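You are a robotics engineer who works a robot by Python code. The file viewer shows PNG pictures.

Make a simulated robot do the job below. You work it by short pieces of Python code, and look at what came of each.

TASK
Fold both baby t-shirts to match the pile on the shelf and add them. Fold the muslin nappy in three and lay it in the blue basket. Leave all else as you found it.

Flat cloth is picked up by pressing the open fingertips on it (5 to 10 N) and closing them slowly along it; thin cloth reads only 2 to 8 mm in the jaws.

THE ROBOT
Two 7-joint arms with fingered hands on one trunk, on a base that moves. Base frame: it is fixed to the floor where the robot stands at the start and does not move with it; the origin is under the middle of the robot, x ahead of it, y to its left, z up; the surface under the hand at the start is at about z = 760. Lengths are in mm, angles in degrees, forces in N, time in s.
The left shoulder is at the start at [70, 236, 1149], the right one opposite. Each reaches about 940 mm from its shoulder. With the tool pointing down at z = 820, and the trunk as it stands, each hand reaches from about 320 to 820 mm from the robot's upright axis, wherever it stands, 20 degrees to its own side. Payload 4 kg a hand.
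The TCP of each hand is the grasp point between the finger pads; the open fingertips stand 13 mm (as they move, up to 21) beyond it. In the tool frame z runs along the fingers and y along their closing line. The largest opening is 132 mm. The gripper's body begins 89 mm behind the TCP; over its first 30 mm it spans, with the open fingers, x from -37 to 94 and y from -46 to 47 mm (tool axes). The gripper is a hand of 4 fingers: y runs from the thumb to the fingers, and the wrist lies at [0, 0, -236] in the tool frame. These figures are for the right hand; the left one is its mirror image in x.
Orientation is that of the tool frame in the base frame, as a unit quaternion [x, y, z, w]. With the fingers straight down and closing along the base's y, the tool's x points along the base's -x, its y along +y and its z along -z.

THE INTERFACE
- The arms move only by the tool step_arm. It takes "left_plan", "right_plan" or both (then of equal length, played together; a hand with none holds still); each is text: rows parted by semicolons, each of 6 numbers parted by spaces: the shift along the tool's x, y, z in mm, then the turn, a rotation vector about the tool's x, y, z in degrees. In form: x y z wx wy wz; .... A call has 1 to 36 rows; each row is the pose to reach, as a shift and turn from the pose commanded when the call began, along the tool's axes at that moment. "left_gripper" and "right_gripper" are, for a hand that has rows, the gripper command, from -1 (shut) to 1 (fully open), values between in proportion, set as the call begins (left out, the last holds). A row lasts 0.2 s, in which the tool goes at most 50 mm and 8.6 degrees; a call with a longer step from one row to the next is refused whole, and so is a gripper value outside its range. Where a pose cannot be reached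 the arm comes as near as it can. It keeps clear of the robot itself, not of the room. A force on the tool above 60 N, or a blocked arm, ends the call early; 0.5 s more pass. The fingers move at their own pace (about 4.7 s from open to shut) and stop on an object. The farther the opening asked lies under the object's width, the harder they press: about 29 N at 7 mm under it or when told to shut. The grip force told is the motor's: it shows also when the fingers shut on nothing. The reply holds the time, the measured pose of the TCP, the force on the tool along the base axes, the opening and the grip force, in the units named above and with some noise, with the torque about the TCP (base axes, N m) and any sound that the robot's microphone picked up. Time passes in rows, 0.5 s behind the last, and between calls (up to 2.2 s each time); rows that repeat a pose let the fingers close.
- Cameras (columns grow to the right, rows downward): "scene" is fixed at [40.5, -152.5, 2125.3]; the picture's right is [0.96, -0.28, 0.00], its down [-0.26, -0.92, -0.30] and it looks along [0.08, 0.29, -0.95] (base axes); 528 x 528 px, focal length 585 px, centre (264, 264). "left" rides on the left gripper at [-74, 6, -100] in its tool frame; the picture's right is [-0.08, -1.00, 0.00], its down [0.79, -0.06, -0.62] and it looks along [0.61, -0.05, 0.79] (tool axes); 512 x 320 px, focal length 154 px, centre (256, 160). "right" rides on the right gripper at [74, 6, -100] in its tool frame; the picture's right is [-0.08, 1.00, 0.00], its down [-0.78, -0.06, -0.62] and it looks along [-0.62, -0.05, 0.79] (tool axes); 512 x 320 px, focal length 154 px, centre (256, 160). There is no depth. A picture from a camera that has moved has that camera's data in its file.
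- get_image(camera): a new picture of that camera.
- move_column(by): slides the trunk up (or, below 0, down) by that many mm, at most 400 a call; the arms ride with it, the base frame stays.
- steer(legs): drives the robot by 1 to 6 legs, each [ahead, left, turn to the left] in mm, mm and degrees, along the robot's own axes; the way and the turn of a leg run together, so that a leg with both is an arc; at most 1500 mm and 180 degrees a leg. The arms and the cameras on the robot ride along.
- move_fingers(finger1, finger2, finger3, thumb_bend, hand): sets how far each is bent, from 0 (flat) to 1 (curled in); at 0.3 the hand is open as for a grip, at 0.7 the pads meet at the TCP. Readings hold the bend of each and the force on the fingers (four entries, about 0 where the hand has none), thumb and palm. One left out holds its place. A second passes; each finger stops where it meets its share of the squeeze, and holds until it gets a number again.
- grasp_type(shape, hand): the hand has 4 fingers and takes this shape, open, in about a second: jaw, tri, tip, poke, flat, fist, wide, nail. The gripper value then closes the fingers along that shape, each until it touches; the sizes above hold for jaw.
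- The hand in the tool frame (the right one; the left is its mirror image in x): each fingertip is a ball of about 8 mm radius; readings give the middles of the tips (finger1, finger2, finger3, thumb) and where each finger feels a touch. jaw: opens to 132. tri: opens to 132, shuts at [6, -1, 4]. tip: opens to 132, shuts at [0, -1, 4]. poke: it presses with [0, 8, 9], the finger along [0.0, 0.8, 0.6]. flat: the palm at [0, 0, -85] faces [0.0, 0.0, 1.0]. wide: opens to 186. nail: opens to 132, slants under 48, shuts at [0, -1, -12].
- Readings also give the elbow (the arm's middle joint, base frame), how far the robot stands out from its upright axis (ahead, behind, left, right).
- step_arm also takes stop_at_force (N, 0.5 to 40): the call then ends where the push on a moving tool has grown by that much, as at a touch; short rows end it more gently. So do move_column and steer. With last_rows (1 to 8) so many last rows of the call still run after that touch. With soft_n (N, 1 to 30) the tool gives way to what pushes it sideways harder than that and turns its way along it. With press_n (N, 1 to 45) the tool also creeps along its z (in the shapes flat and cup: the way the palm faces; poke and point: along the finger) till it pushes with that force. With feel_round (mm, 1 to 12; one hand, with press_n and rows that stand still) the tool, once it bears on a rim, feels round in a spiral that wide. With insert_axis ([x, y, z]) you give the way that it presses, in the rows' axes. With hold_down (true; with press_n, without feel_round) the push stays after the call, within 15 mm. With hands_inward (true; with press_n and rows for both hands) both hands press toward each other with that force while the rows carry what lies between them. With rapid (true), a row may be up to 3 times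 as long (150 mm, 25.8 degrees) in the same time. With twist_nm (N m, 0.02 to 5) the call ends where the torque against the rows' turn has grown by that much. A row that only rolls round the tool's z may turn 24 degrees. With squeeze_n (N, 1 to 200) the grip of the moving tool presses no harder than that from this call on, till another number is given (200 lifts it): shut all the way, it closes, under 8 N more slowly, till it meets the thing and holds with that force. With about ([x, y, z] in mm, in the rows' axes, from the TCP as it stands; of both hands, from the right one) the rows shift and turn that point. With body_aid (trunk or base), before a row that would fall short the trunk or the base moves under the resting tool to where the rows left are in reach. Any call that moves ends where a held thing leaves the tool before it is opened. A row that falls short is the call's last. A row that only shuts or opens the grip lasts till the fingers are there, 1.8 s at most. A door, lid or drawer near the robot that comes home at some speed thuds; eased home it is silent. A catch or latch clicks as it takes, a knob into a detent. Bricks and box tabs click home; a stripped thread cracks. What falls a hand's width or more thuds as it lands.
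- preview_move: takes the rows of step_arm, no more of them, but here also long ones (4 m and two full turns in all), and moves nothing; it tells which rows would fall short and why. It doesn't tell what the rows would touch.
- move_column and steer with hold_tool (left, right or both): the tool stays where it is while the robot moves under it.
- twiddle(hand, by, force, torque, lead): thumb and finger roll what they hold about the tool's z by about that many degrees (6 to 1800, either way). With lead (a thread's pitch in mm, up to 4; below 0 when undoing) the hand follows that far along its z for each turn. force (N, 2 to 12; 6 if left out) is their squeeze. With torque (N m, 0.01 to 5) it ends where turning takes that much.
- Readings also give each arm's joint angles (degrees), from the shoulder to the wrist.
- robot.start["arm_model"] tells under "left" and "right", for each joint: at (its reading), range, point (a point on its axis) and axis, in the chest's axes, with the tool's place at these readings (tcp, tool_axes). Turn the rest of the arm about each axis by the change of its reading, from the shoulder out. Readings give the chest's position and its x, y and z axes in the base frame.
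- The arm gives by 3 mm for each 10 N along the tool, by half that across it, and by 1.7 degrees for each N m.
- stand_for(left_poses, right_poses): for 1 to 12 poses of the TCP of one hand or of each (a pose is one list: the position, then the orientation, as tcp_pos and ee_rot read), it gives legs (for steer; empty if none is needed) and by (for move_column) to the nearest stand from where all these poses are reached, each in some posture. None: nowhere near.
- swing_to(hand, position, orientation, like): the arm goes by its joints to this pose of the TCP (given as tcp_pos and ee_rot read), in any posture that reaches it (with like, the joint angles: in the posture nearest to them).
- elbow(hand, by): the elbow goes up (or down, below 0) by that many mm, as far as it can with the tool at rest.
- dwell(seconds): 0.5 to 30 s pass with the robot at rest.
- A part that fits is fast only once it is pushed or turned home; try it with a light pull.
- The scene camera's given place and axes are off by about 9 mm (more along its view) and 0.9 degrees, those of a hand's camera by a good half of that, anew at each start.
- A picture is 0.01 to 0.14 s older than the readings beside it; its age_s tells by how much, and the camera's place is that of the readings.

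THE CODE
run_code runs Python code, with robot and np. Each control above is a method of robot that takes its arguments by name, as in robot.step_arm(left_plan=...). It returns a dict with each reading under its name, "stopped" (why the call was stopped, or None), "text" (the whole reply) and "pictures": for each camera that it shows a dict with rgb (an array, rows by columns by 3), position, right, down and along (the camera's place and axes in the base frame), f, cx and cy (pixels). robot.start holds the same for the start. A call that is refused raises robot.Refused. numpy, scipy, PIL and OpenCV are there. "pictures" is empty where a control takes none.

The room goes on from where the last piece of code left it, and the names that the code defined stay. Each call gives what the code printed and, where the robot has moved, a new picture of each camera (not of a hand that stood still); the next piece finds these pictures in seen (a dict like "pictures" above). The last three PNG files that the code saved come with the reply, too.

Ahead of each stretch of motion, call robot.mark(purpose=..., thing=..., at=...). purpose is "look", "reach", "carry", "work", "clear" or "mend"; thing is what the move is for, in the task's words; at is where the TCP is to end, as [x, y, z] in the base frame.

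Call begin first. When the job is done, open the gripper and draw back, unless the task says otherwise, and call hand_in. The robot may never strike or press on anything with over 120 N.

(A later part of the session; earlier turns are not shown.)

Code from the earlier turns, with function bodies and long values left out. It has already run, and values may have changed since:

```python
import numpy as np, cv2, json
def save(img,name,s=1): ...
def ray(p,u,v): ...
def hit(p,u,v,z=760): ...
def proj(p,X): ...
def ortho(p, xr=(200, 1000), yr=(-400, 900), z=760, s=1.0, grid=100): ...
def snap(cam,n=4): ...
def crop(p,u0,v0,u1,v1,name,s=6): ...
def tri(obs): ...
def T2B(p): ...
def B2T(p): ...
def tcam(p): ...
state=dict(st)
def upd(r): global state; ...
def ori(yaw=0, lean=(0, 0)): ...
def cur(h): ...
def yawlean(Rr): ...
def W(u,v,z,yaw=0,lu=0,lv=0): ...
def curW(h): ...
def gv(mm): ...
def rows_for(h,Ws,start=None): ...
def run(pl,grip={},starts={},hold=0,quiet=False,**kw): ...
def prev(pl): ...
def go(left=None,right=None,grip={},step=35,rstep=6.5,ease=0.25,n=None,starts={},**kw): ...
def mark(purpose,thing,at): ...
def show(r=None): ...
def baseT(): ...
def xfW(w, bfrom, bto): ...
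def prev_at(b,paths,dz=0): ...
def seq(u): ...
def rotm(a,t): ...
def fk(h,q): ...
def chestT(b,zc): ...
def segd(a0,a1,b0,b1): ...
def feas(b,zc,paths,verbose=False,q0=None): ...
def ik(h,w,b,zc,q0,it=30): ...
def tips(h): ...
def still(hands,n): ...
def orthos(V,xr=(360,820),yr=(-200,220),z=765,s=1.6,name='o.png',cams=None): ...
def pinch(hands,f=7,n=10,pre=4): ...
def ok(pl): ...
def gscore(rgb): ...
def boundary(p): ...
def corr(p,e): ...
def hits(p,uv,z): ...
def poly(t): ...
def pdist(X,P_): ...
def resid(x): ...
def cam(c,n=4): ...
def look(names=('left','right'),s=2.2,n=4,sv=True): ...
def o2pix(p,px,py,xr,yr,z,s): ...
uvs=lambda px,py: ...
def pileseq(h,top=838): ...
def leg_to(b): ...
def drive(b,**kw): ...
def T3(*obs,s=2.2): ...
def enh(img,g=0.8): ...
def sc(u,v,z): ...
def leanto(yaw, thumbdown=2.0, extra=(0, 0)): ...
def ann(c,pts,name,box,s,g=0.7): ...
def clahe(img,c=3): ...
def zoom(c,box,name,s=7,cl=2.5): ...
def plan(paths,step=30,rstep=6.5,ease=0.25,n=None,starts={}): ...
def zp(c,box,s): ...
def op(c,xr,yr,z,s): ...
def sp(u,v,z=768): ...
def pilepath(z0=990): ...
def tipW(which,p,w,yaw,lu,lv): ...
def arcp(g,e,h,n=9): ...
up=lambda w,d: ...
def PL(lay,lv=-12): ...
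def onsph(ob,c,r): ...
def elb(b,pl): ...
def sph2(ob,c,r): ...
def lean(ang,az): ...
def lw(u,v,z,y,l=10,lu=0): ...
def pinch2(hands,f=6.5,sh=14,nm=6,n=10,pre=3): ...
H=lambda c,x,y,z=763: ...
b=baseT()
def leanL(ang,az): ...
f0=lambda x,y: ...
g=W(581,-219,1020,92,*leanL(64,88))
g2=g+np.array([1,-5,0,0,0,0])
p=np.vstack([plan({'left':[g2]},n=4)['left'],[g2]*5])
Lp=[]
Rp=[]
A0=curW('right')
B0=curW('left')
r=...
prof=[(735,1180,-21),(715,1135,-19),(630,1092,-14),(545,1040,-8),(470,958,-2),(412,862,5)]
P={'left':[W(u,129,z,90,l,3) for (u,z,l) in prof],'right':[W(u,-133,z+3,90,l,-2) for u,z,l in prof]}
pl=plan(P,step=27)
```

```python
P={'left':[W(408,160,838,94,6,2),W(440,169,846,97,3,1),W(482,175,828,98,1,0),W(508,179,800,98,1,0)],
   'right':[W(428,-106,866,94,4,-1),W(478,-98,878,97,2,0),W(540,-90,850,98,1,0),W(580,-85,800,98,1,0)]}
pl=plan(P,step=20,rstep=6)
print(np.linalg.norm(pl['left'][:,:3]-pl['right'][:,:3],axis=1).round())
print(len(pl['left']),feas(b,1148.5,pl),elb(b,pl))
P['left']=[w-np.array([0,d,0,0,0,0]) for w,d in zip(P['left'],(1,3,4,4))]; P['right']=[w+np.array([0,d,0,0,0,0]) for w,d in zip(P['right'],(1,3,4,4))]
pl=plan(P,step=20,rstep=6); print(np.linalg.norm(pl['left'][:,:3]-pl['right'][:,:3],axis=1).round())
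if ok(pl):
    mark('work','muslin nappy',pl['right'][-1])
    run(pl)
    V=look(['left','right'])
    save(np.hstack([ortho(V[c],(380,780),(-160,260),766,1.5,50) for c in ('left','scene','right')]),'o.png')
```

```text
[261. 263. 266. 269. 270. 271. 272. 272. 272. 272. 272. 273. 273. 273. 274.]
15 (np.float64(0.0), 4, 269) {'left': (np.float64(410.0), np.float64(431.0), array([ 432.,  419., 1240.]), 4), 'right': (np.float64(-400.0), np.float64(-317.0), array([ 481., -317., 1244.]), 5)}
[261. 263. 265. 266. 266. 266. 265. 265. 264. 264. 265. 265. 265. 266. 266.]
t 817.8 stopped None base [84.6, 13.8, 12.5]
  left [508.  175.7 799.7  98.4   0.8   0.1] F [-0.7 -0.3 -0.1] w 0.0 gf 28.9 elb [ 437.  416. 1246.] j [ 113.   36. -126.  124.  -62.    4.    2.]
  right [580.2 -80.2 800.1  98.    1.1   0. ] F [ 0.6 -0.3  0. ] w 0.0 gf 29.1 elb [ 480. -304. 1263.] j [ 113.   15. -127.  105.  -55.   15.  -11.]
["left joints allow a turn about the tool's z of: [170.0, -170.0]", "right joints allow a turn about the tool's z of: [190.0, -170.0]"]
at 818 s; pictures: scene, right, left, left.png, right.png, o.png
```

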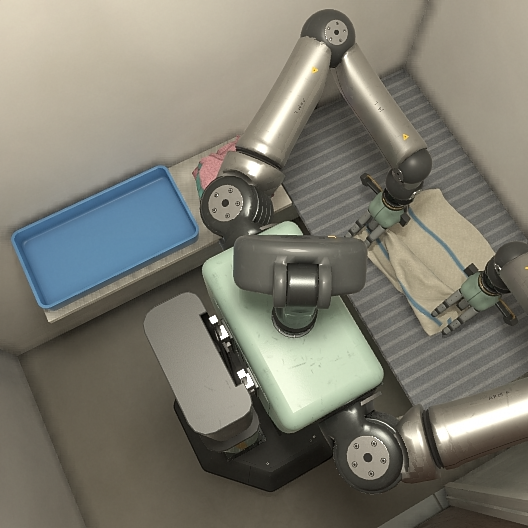

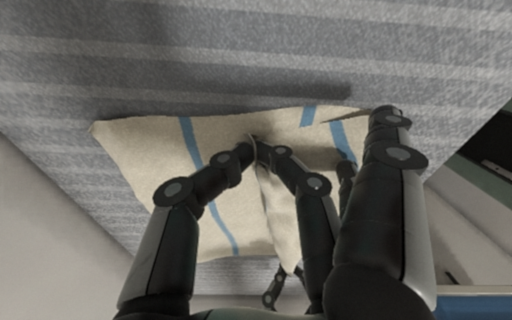

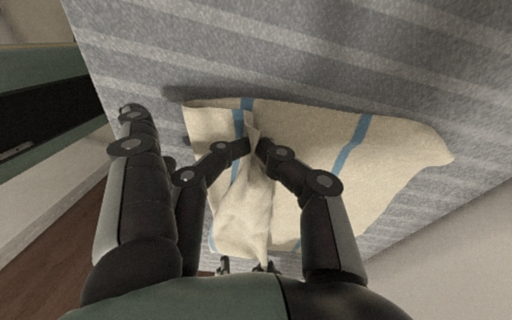

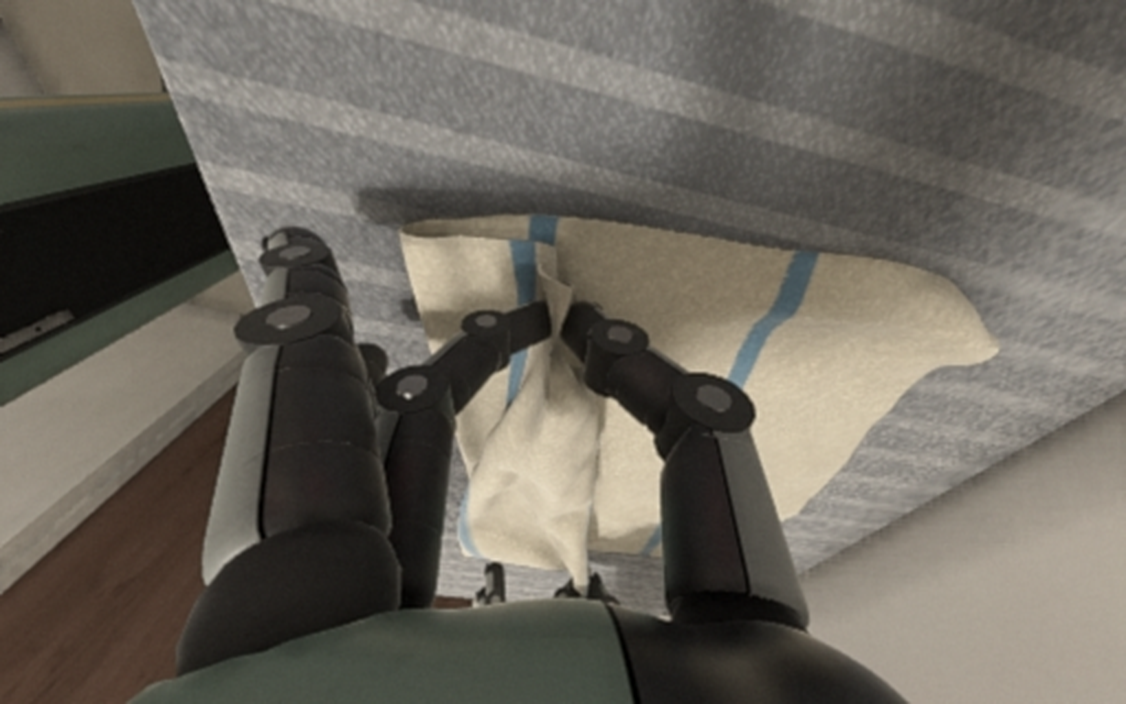

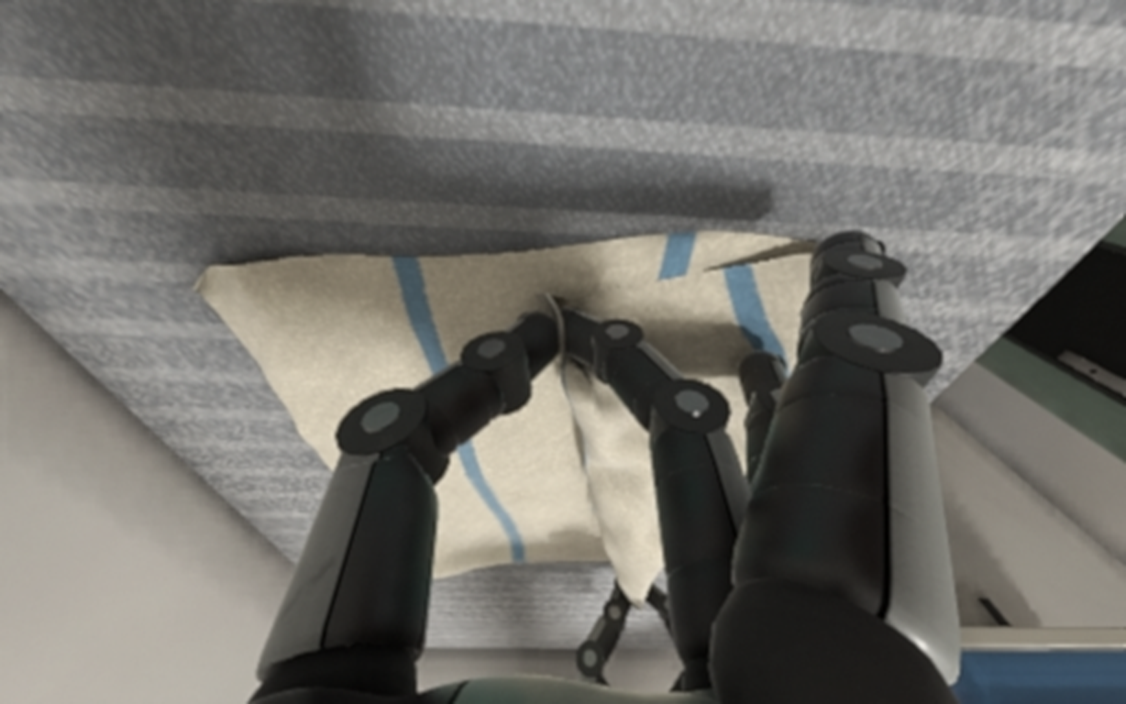

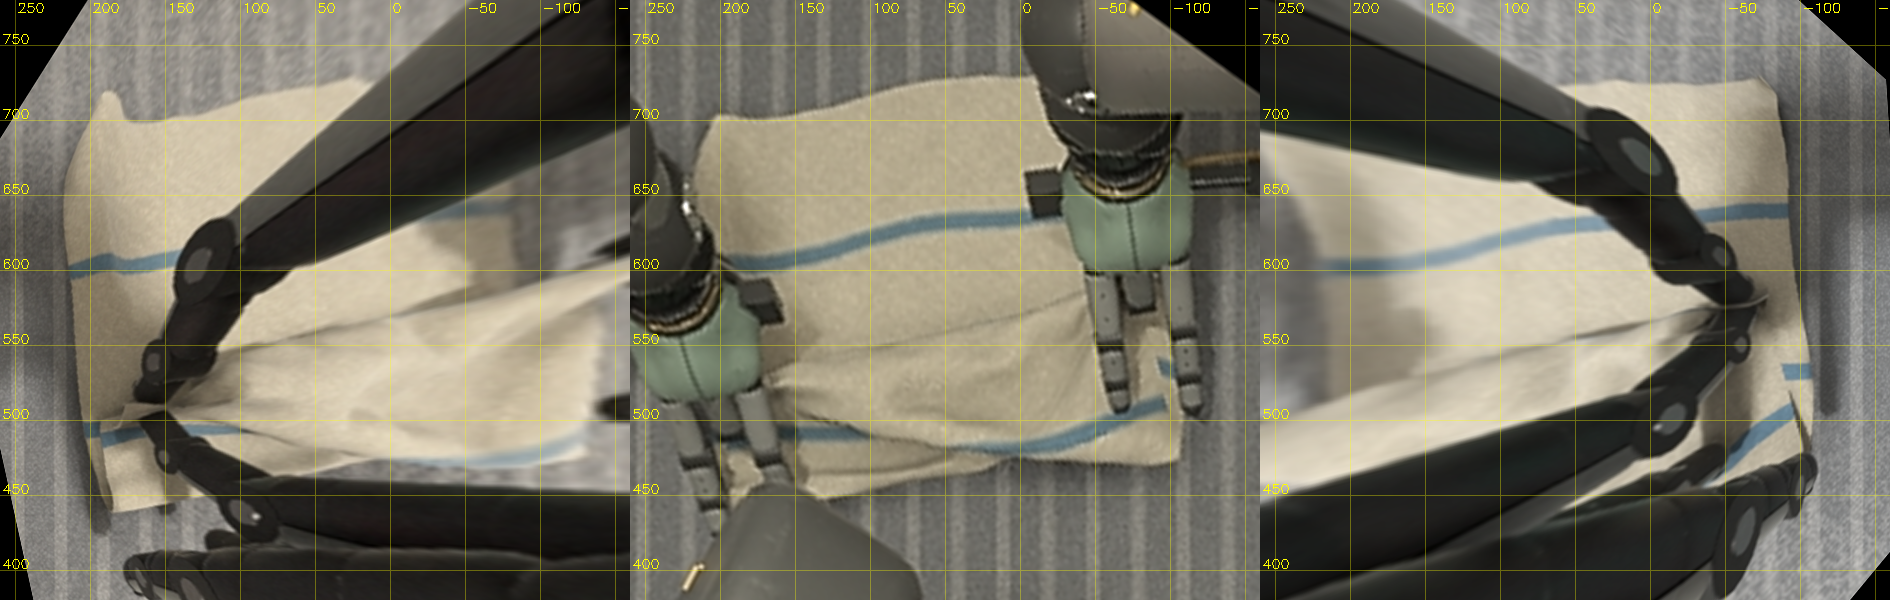

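```python
V=look(['scene','left','right'])
print(curW('left'),curW('right'))
```

```text
[508.  175.7 799.7  98.4   0.8   0.1] [580.2 -80.2 800.1  98.    1.1   0. ]
at 818 s; pictures: scene.png, left.png, right.png
```

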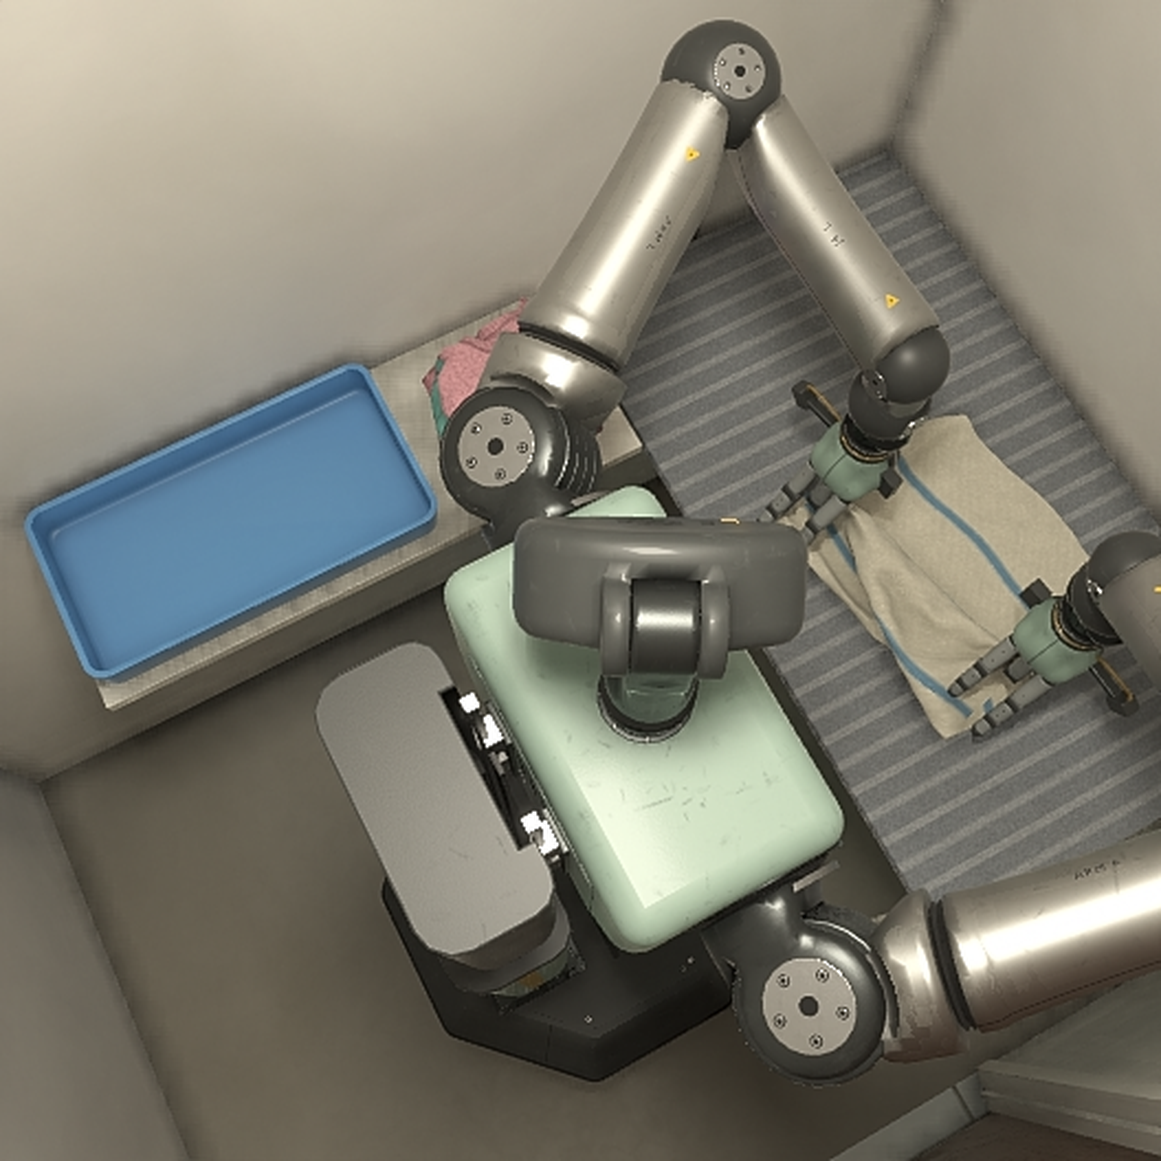

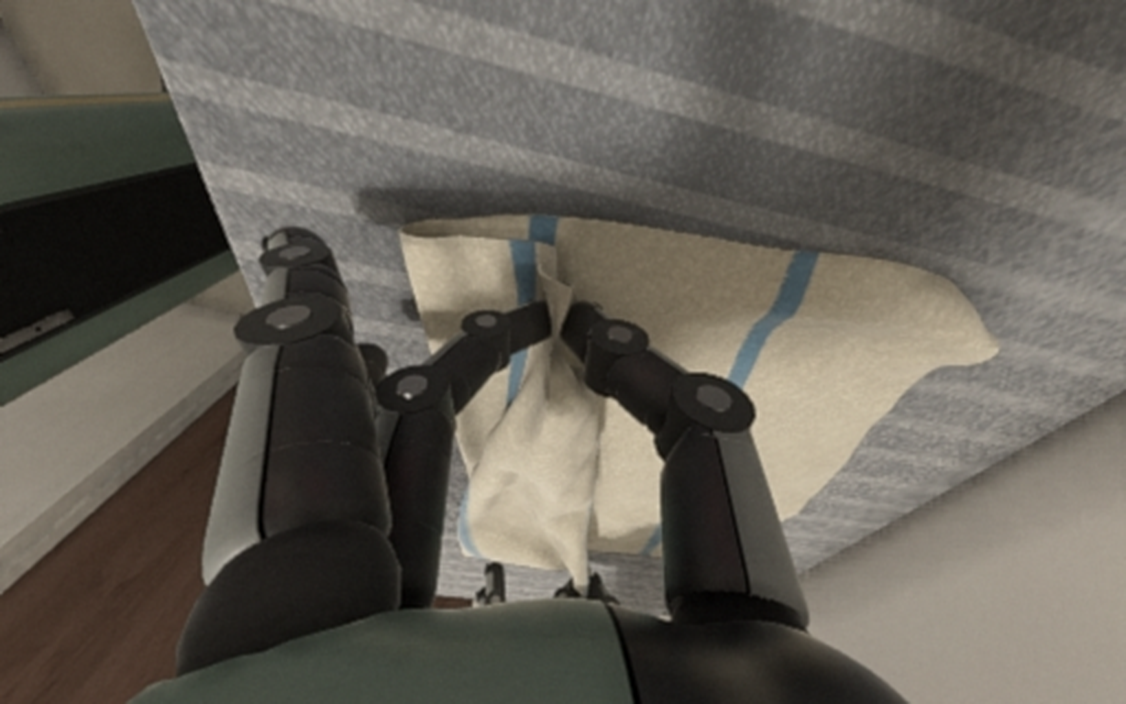

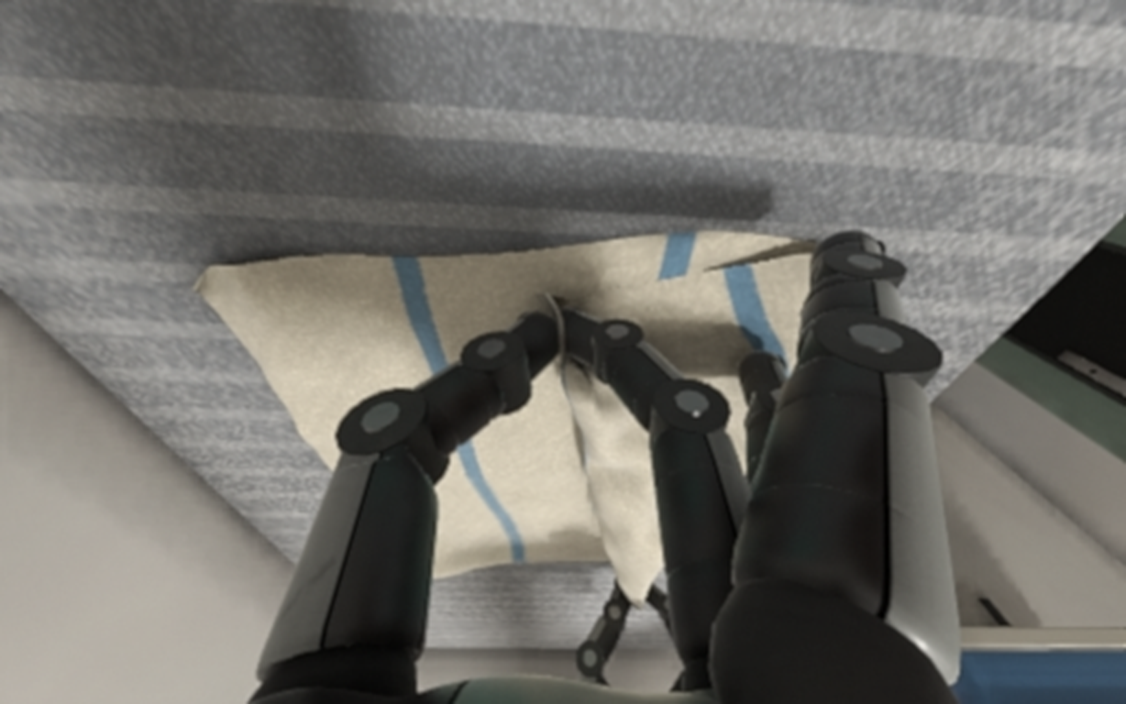

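```python
import inspect
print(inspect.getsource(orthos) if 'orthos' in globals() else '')
im=ortho(V['scene'],(380,800),(-200,300),765,2.0,50); save(im,'o1.png',1)
zoom('left',(160,70,340,290),'zl.png',5)
zoom('right',(200,80,400,290),'zr.png',5)
print(state['left_opening'] if 'left_opening' in state else state.keys())
```

```text
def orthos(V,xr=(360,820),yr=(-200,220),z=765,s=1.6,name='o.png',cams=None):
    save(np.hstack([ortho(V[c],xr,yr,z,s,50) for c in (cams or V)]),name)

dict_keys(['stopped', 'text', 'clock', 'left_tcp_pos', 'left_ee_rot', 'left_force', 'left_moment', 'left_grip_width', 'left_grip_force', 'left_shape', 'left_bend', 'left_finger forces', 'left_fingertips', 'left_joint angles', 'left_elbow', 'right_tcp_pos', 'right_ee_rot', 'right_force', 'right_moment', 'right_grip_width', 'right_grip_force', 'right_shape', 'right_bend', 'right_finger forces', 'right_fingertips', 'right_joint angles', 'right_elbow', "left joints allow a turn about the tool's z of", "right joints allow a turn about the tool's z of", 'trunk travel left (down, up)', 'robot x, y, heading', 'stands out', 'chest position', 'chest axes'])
at 818 s; pictures: o1.png, zl.png, zr.png
```

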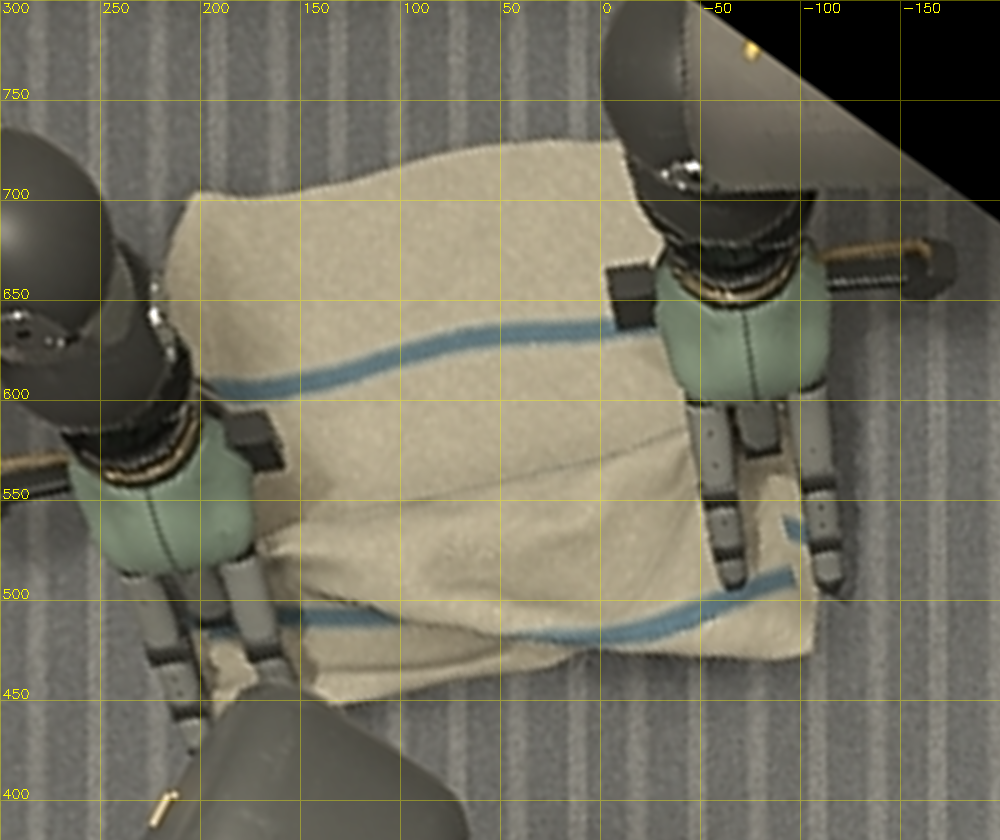

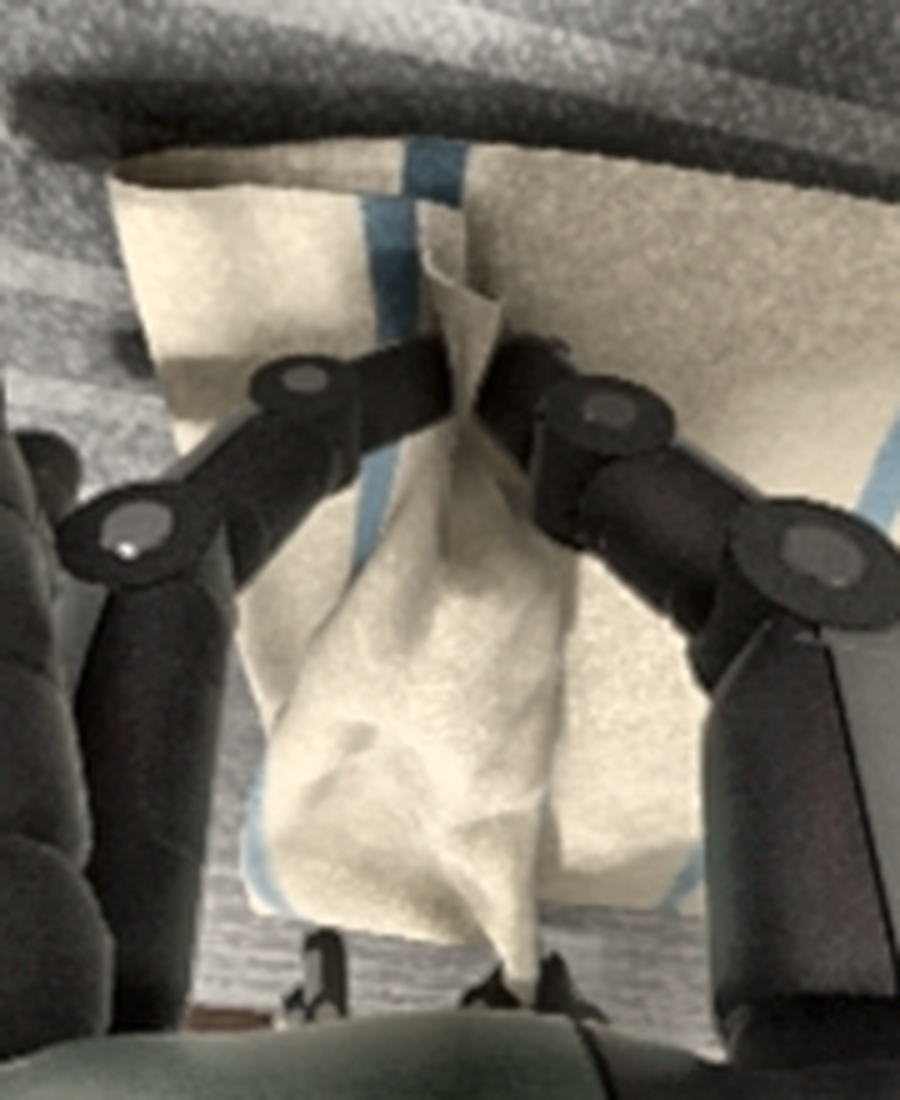

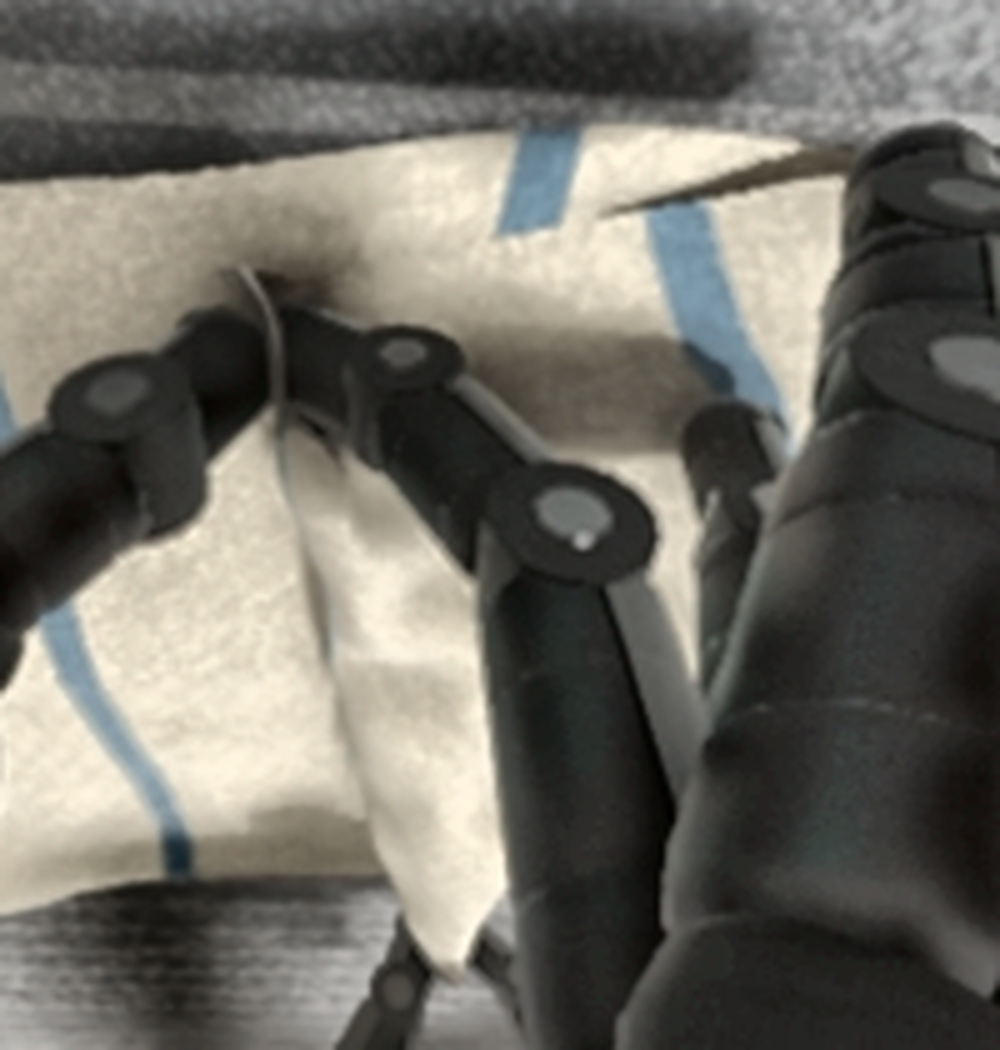

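```python
mark('work','muslin nappy',(594,-82,791))
pl=plan({'left':[W(521,178,791,98,1,0)],'right':[W(594,-82,791,98,1,0)]},step=6)
r=run(pl,quiet=True)
mark('clear','muslin nappy',(690,-80,860))
pl=plan({'left':[W(550,182,794,98,1,0),W(575,186,815,95,0,0),W(625,190,860,55,0,0),W(670,190,862,8,0,0)],
         'right':[W(622,-78,794,98,1,0),W(645,-75,815,101,0,0),W(680,-70,860,141,0,0),W(700,-66,862,188,0,0)]},step=16)
pl={h:np.vstack([[curW(h)]*3,p]) for h,p in pl.items()}
b=baseT()
print(len(pl['left']),ok(pl)); print(elb(b,pl))
```

```text
27 True
{'left': (np.float64(359.0), np.float64(415.0), array([ 454.,  359., 1269.]), 19), 'right': (np.float64(-310.0), np.float64(-249.0), array([ 485., -249., 1260.]), 21)}
at 819 s; pictures: scene, right, left
```

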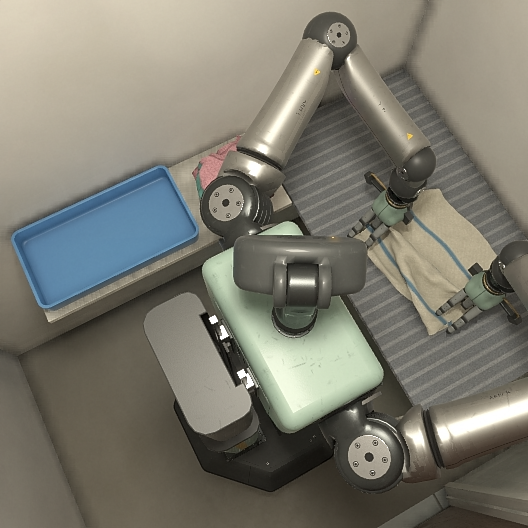

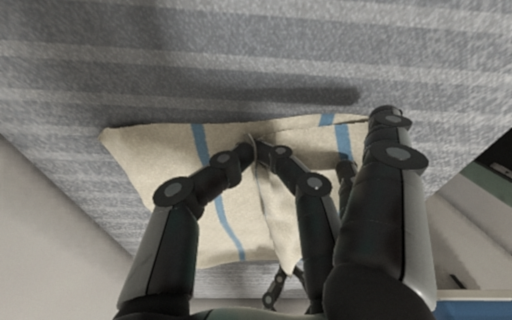

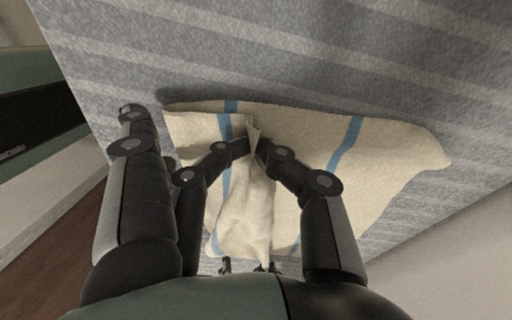

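```python
print(np.round(state['left_fingertips'],0) if not isinstance(state['left_fingertips'],dict) else state['left_fingertips'])
print(tips('left'))
pl=plan({'left':[W(550,182,794,98,1,0),W(578,186,818,102,0,0),W(630,188,850,122,0,0),W(672,186,846,143,0,0)],
         'right':[W(622,-78,794,98,1,0),W(648,-75,818,94,0,0),W(680,-68,848,74,0,0),W(706,-62,846,53,0,0)]},step=15)
pl={h:np.vstack([[curW(h)]*3,p]) for h,p in pl.items()}
b=baseT()
print(len(pl['left']),ok(pl)); print(elb(b,pl))
if ok(pl):
    r=run(pl,grip={'left':38,'right':38})
    V=look(['scene','left','right'])
```

```text
[[-23.  84.   2.]
 [  0.   9.   6.]
 [ 23.  77.   3.]
 [  0.  -8.   4.]]
[[434.5 189.3 790.6]
 [512.2 176.5 785.1]
 [447.8 144.2 789.6]
 [528.7 178.5 786.7]]
19 True
{'left': (np.float64(356.0), np.float64(415.0), array([ 459.,  356., 1257.]), 20), 'right': (np.float64(-310.0), np.float64(-241.0), array([ 490., -241., 1245.]), 21)}
t 824.6 stopped None base [84.6, 13.7, 12.5]
  left [672.7 186.5 845.6 143.    0.4   0.1] F [-0.4 -0.7  0.4] w 38.6 gf 0.0 elb [ 463.  369. 1242.] j [ 110.   27. -120.   88.  -70.   18.   23.]
  right [707.  -62.  846.1  53.1   0.1   0. ] F [ 0.6 -0.2  0.2] w 39.7 gf 0.0 elb [ 493. -250. 1240.] j [ 108.    7. -122.   71.  -67.   26.   12.]
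["left joints allow a turn about the tool's z of: [200.0, -150.0]", "right joints allow a turn about the tool's z of: [170.0, -200.0]"]
at 825 s; pictures: scene, right, left, scene.png, left.png, right.png
```

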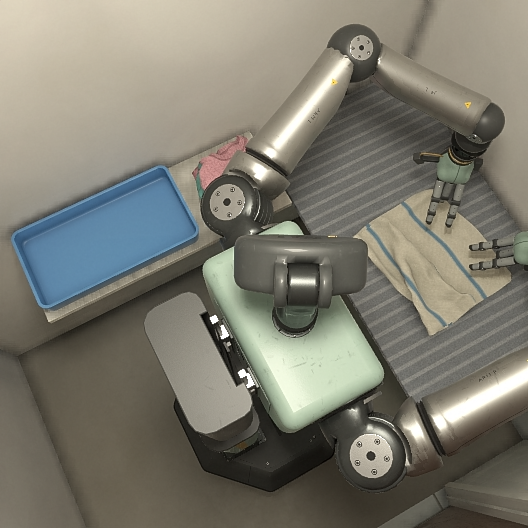

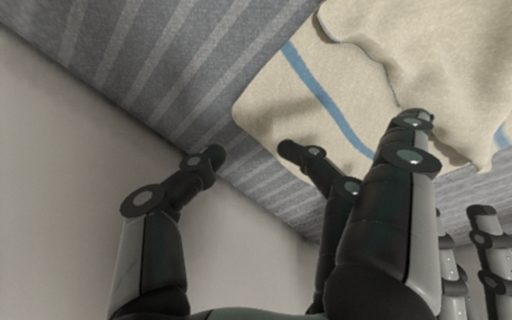

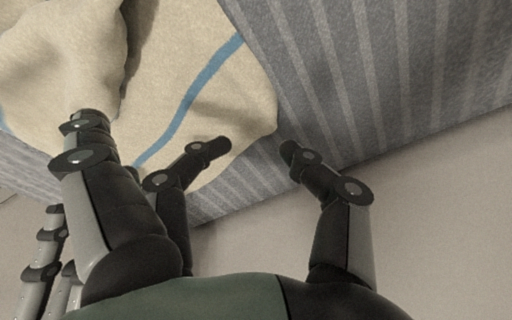

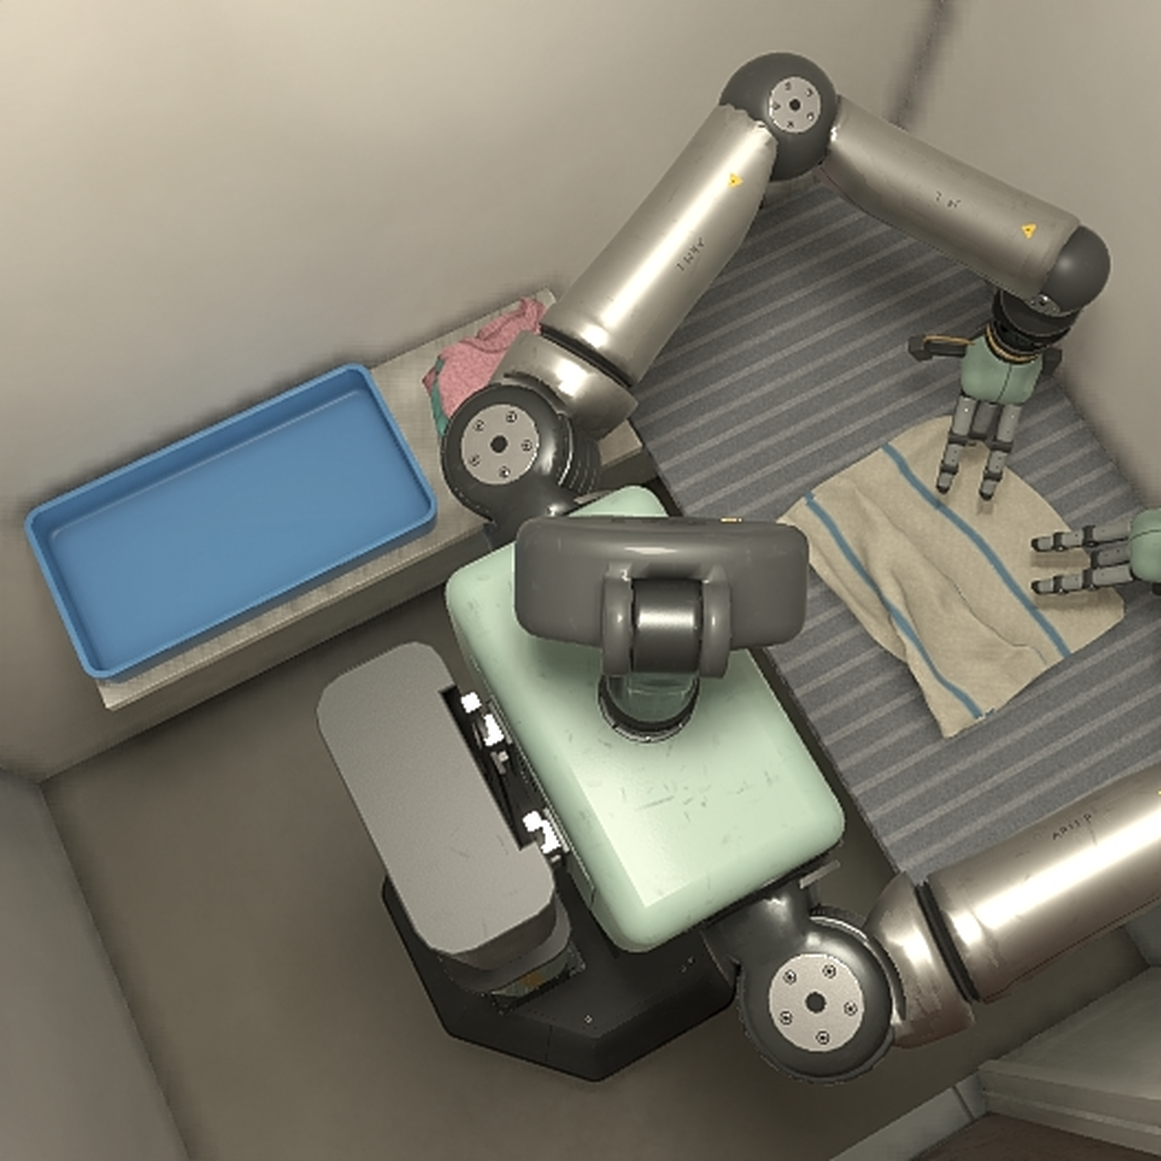

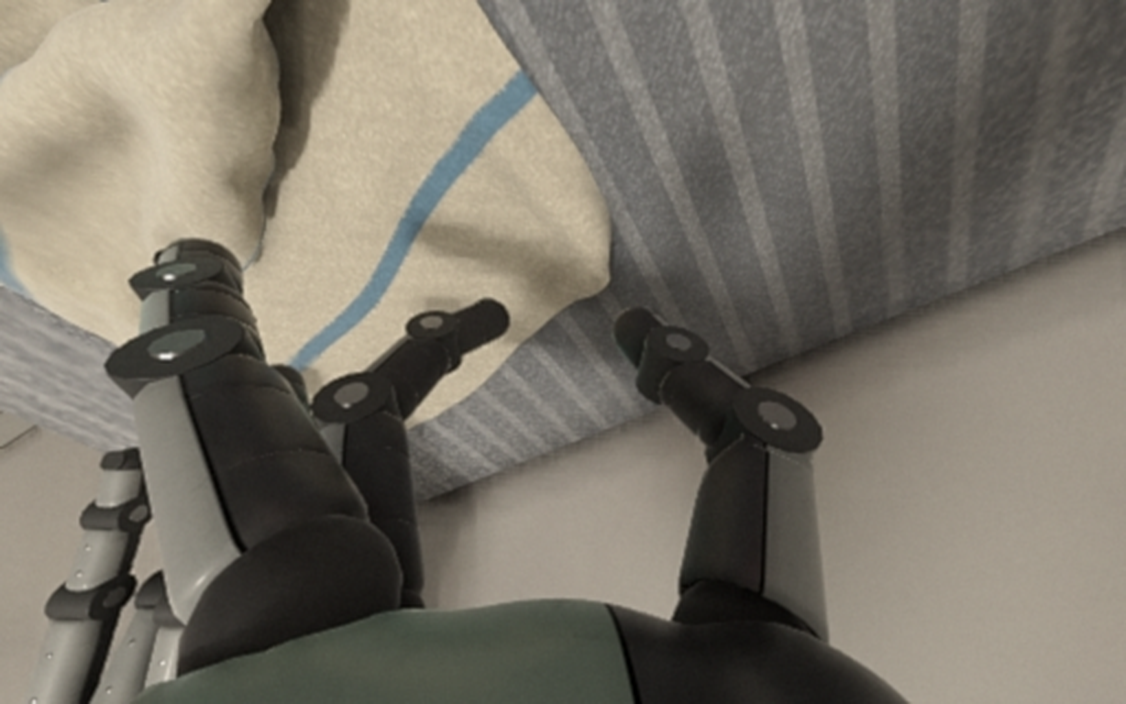

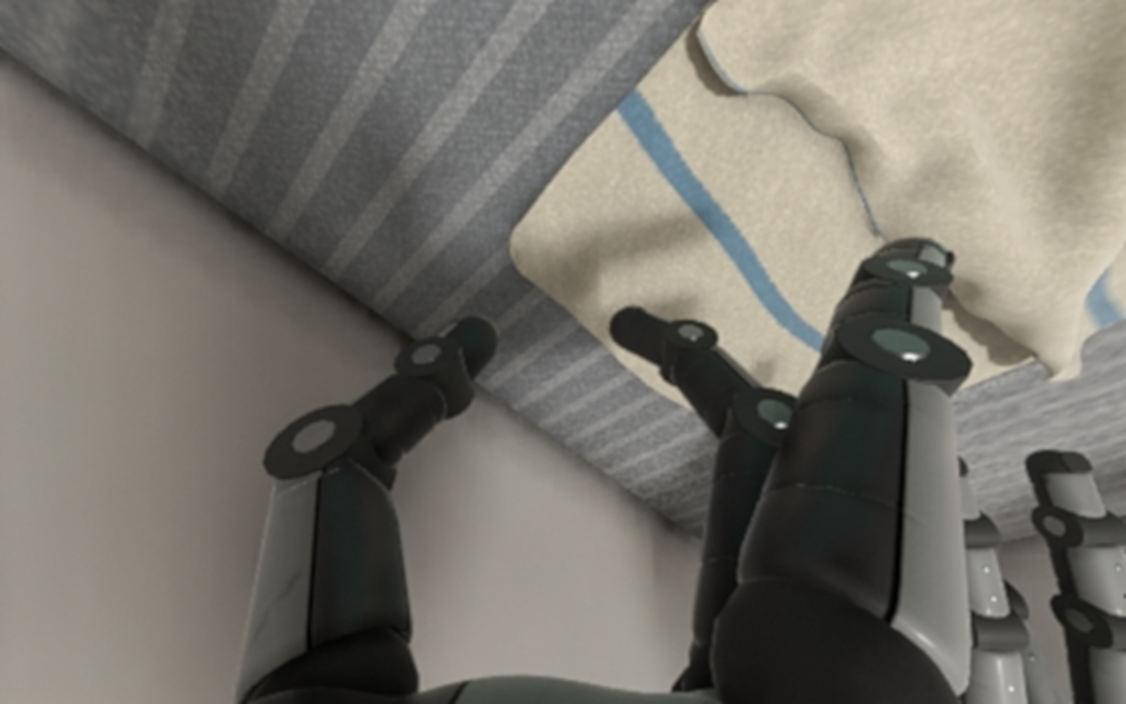

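```python
im=ortho(V['scene'],(380,800),(-200,300),765,2.0,50); save(clahe(im,2.0),'o1.png',1)
save(np.hstack([ortho(V['left'],(460,780),(40,280),765,2.4,20),ortho(V['right'],(460,780),(-140,100),765,2.4,20)]),'o2.png',1)
for z in (763,775,785,795):
    print(z,hit(V['left'],608/2.2,283/2.2,z).round(0),hit(V['right'],512/2.2,250/2.2,z).round(0))
```

```text
763 [704. 196. 763.] [727. -76. 763.]
775 [698. 198. 775.] [722. -79. 775.]
785 [693. 200. 785.] [718. -81. 785.]
795 [688. 201. 795.] [715. -83. 795.]
at 825 s; pictures: o1.png, o2.png
```

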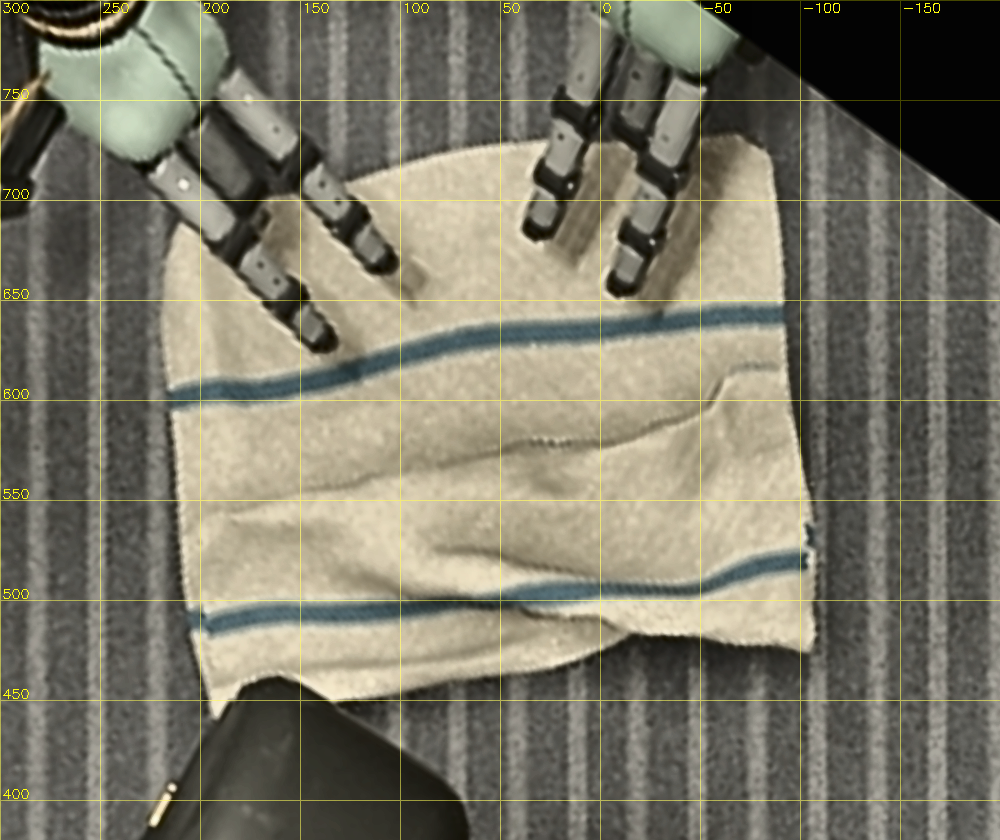

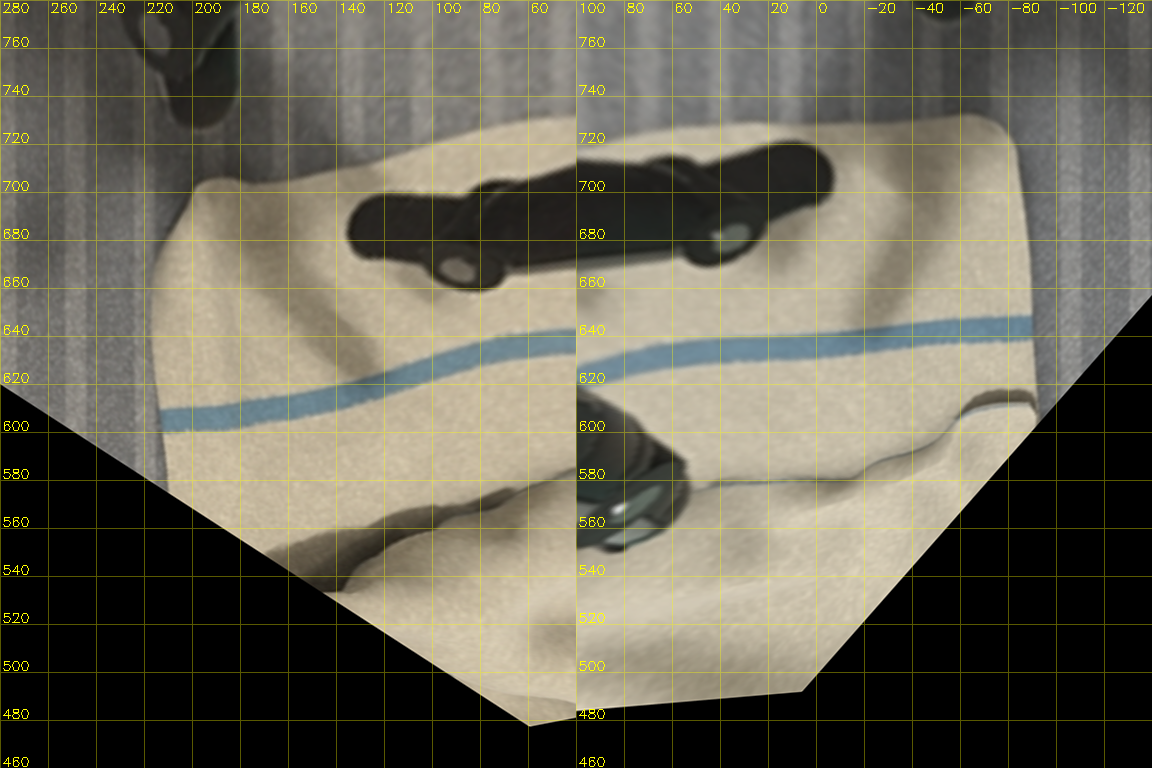

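```python
def camat(h,w):
    c=dict(V[h]); w0=curW(h); R0=ori(w0[3],w0[4:]).as_matrix(); R1=ori(w[3],w[4:]).as_matrix(); D=R1@R0.T
    c['position']=w[:3]+D@(np.array(c['position'])-w0[:3])
    for k in ('right','down','along'): c[k]=D@np.array(c[k])
    return c
print({k:v for k,v in V['left'].items() if k!='rgb'})
cl=camat('left',W(508,175.7,799.7,98.4,0.8,0.1)); cr=camat('right',W(580.2,-80.2,800.1,98,1.1,0))
print('left tip',tri([(cl,997/2.2,350/2.2),(V['left'],608/2.2,283/2.2)]))
print('left side bend',tri([(cl,935/2.2,272/2.2),(V['left'],606/2.2,200/2.2)]))
print('right tip',tri([(cr,197/2.2,288/2.2),(V['right'],515/2.2,262/2.2)]),tri([(cr,208/2.2,266/2.2),(V['right'],511/2.2,238/2.2)]))
zoom('left',(200,60,320,170),'zl.png',8); zoom('right',(200,60,320,170),'zr.png',8)
```

```text
{'position': array([613.4, 225.5, 945. ]), 'right': array([ 0.5,  0.8, -0. ]), 'down': array([ 0.7, -0.4,  0.6]), 'along': array([ 0.5, -0.3, -0.8]), 'f': 154.4, 'cx': 256.0, 'cy': 160.0, 'age_s': 0.028}
left tip (array([696. , 197.9, 779.1]), [0.8, 0.8])
left side bend (array([664.4, 216.8, 757.6]), [0.0, 0.0])
right tip (array([731.5, -70.7, 761.7]), [0.5, 0.5]) (array([723.9, -80.4, 759.2]), [0.0, 0.0])
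at 825 s; pictures: zl.png, zr.png
```

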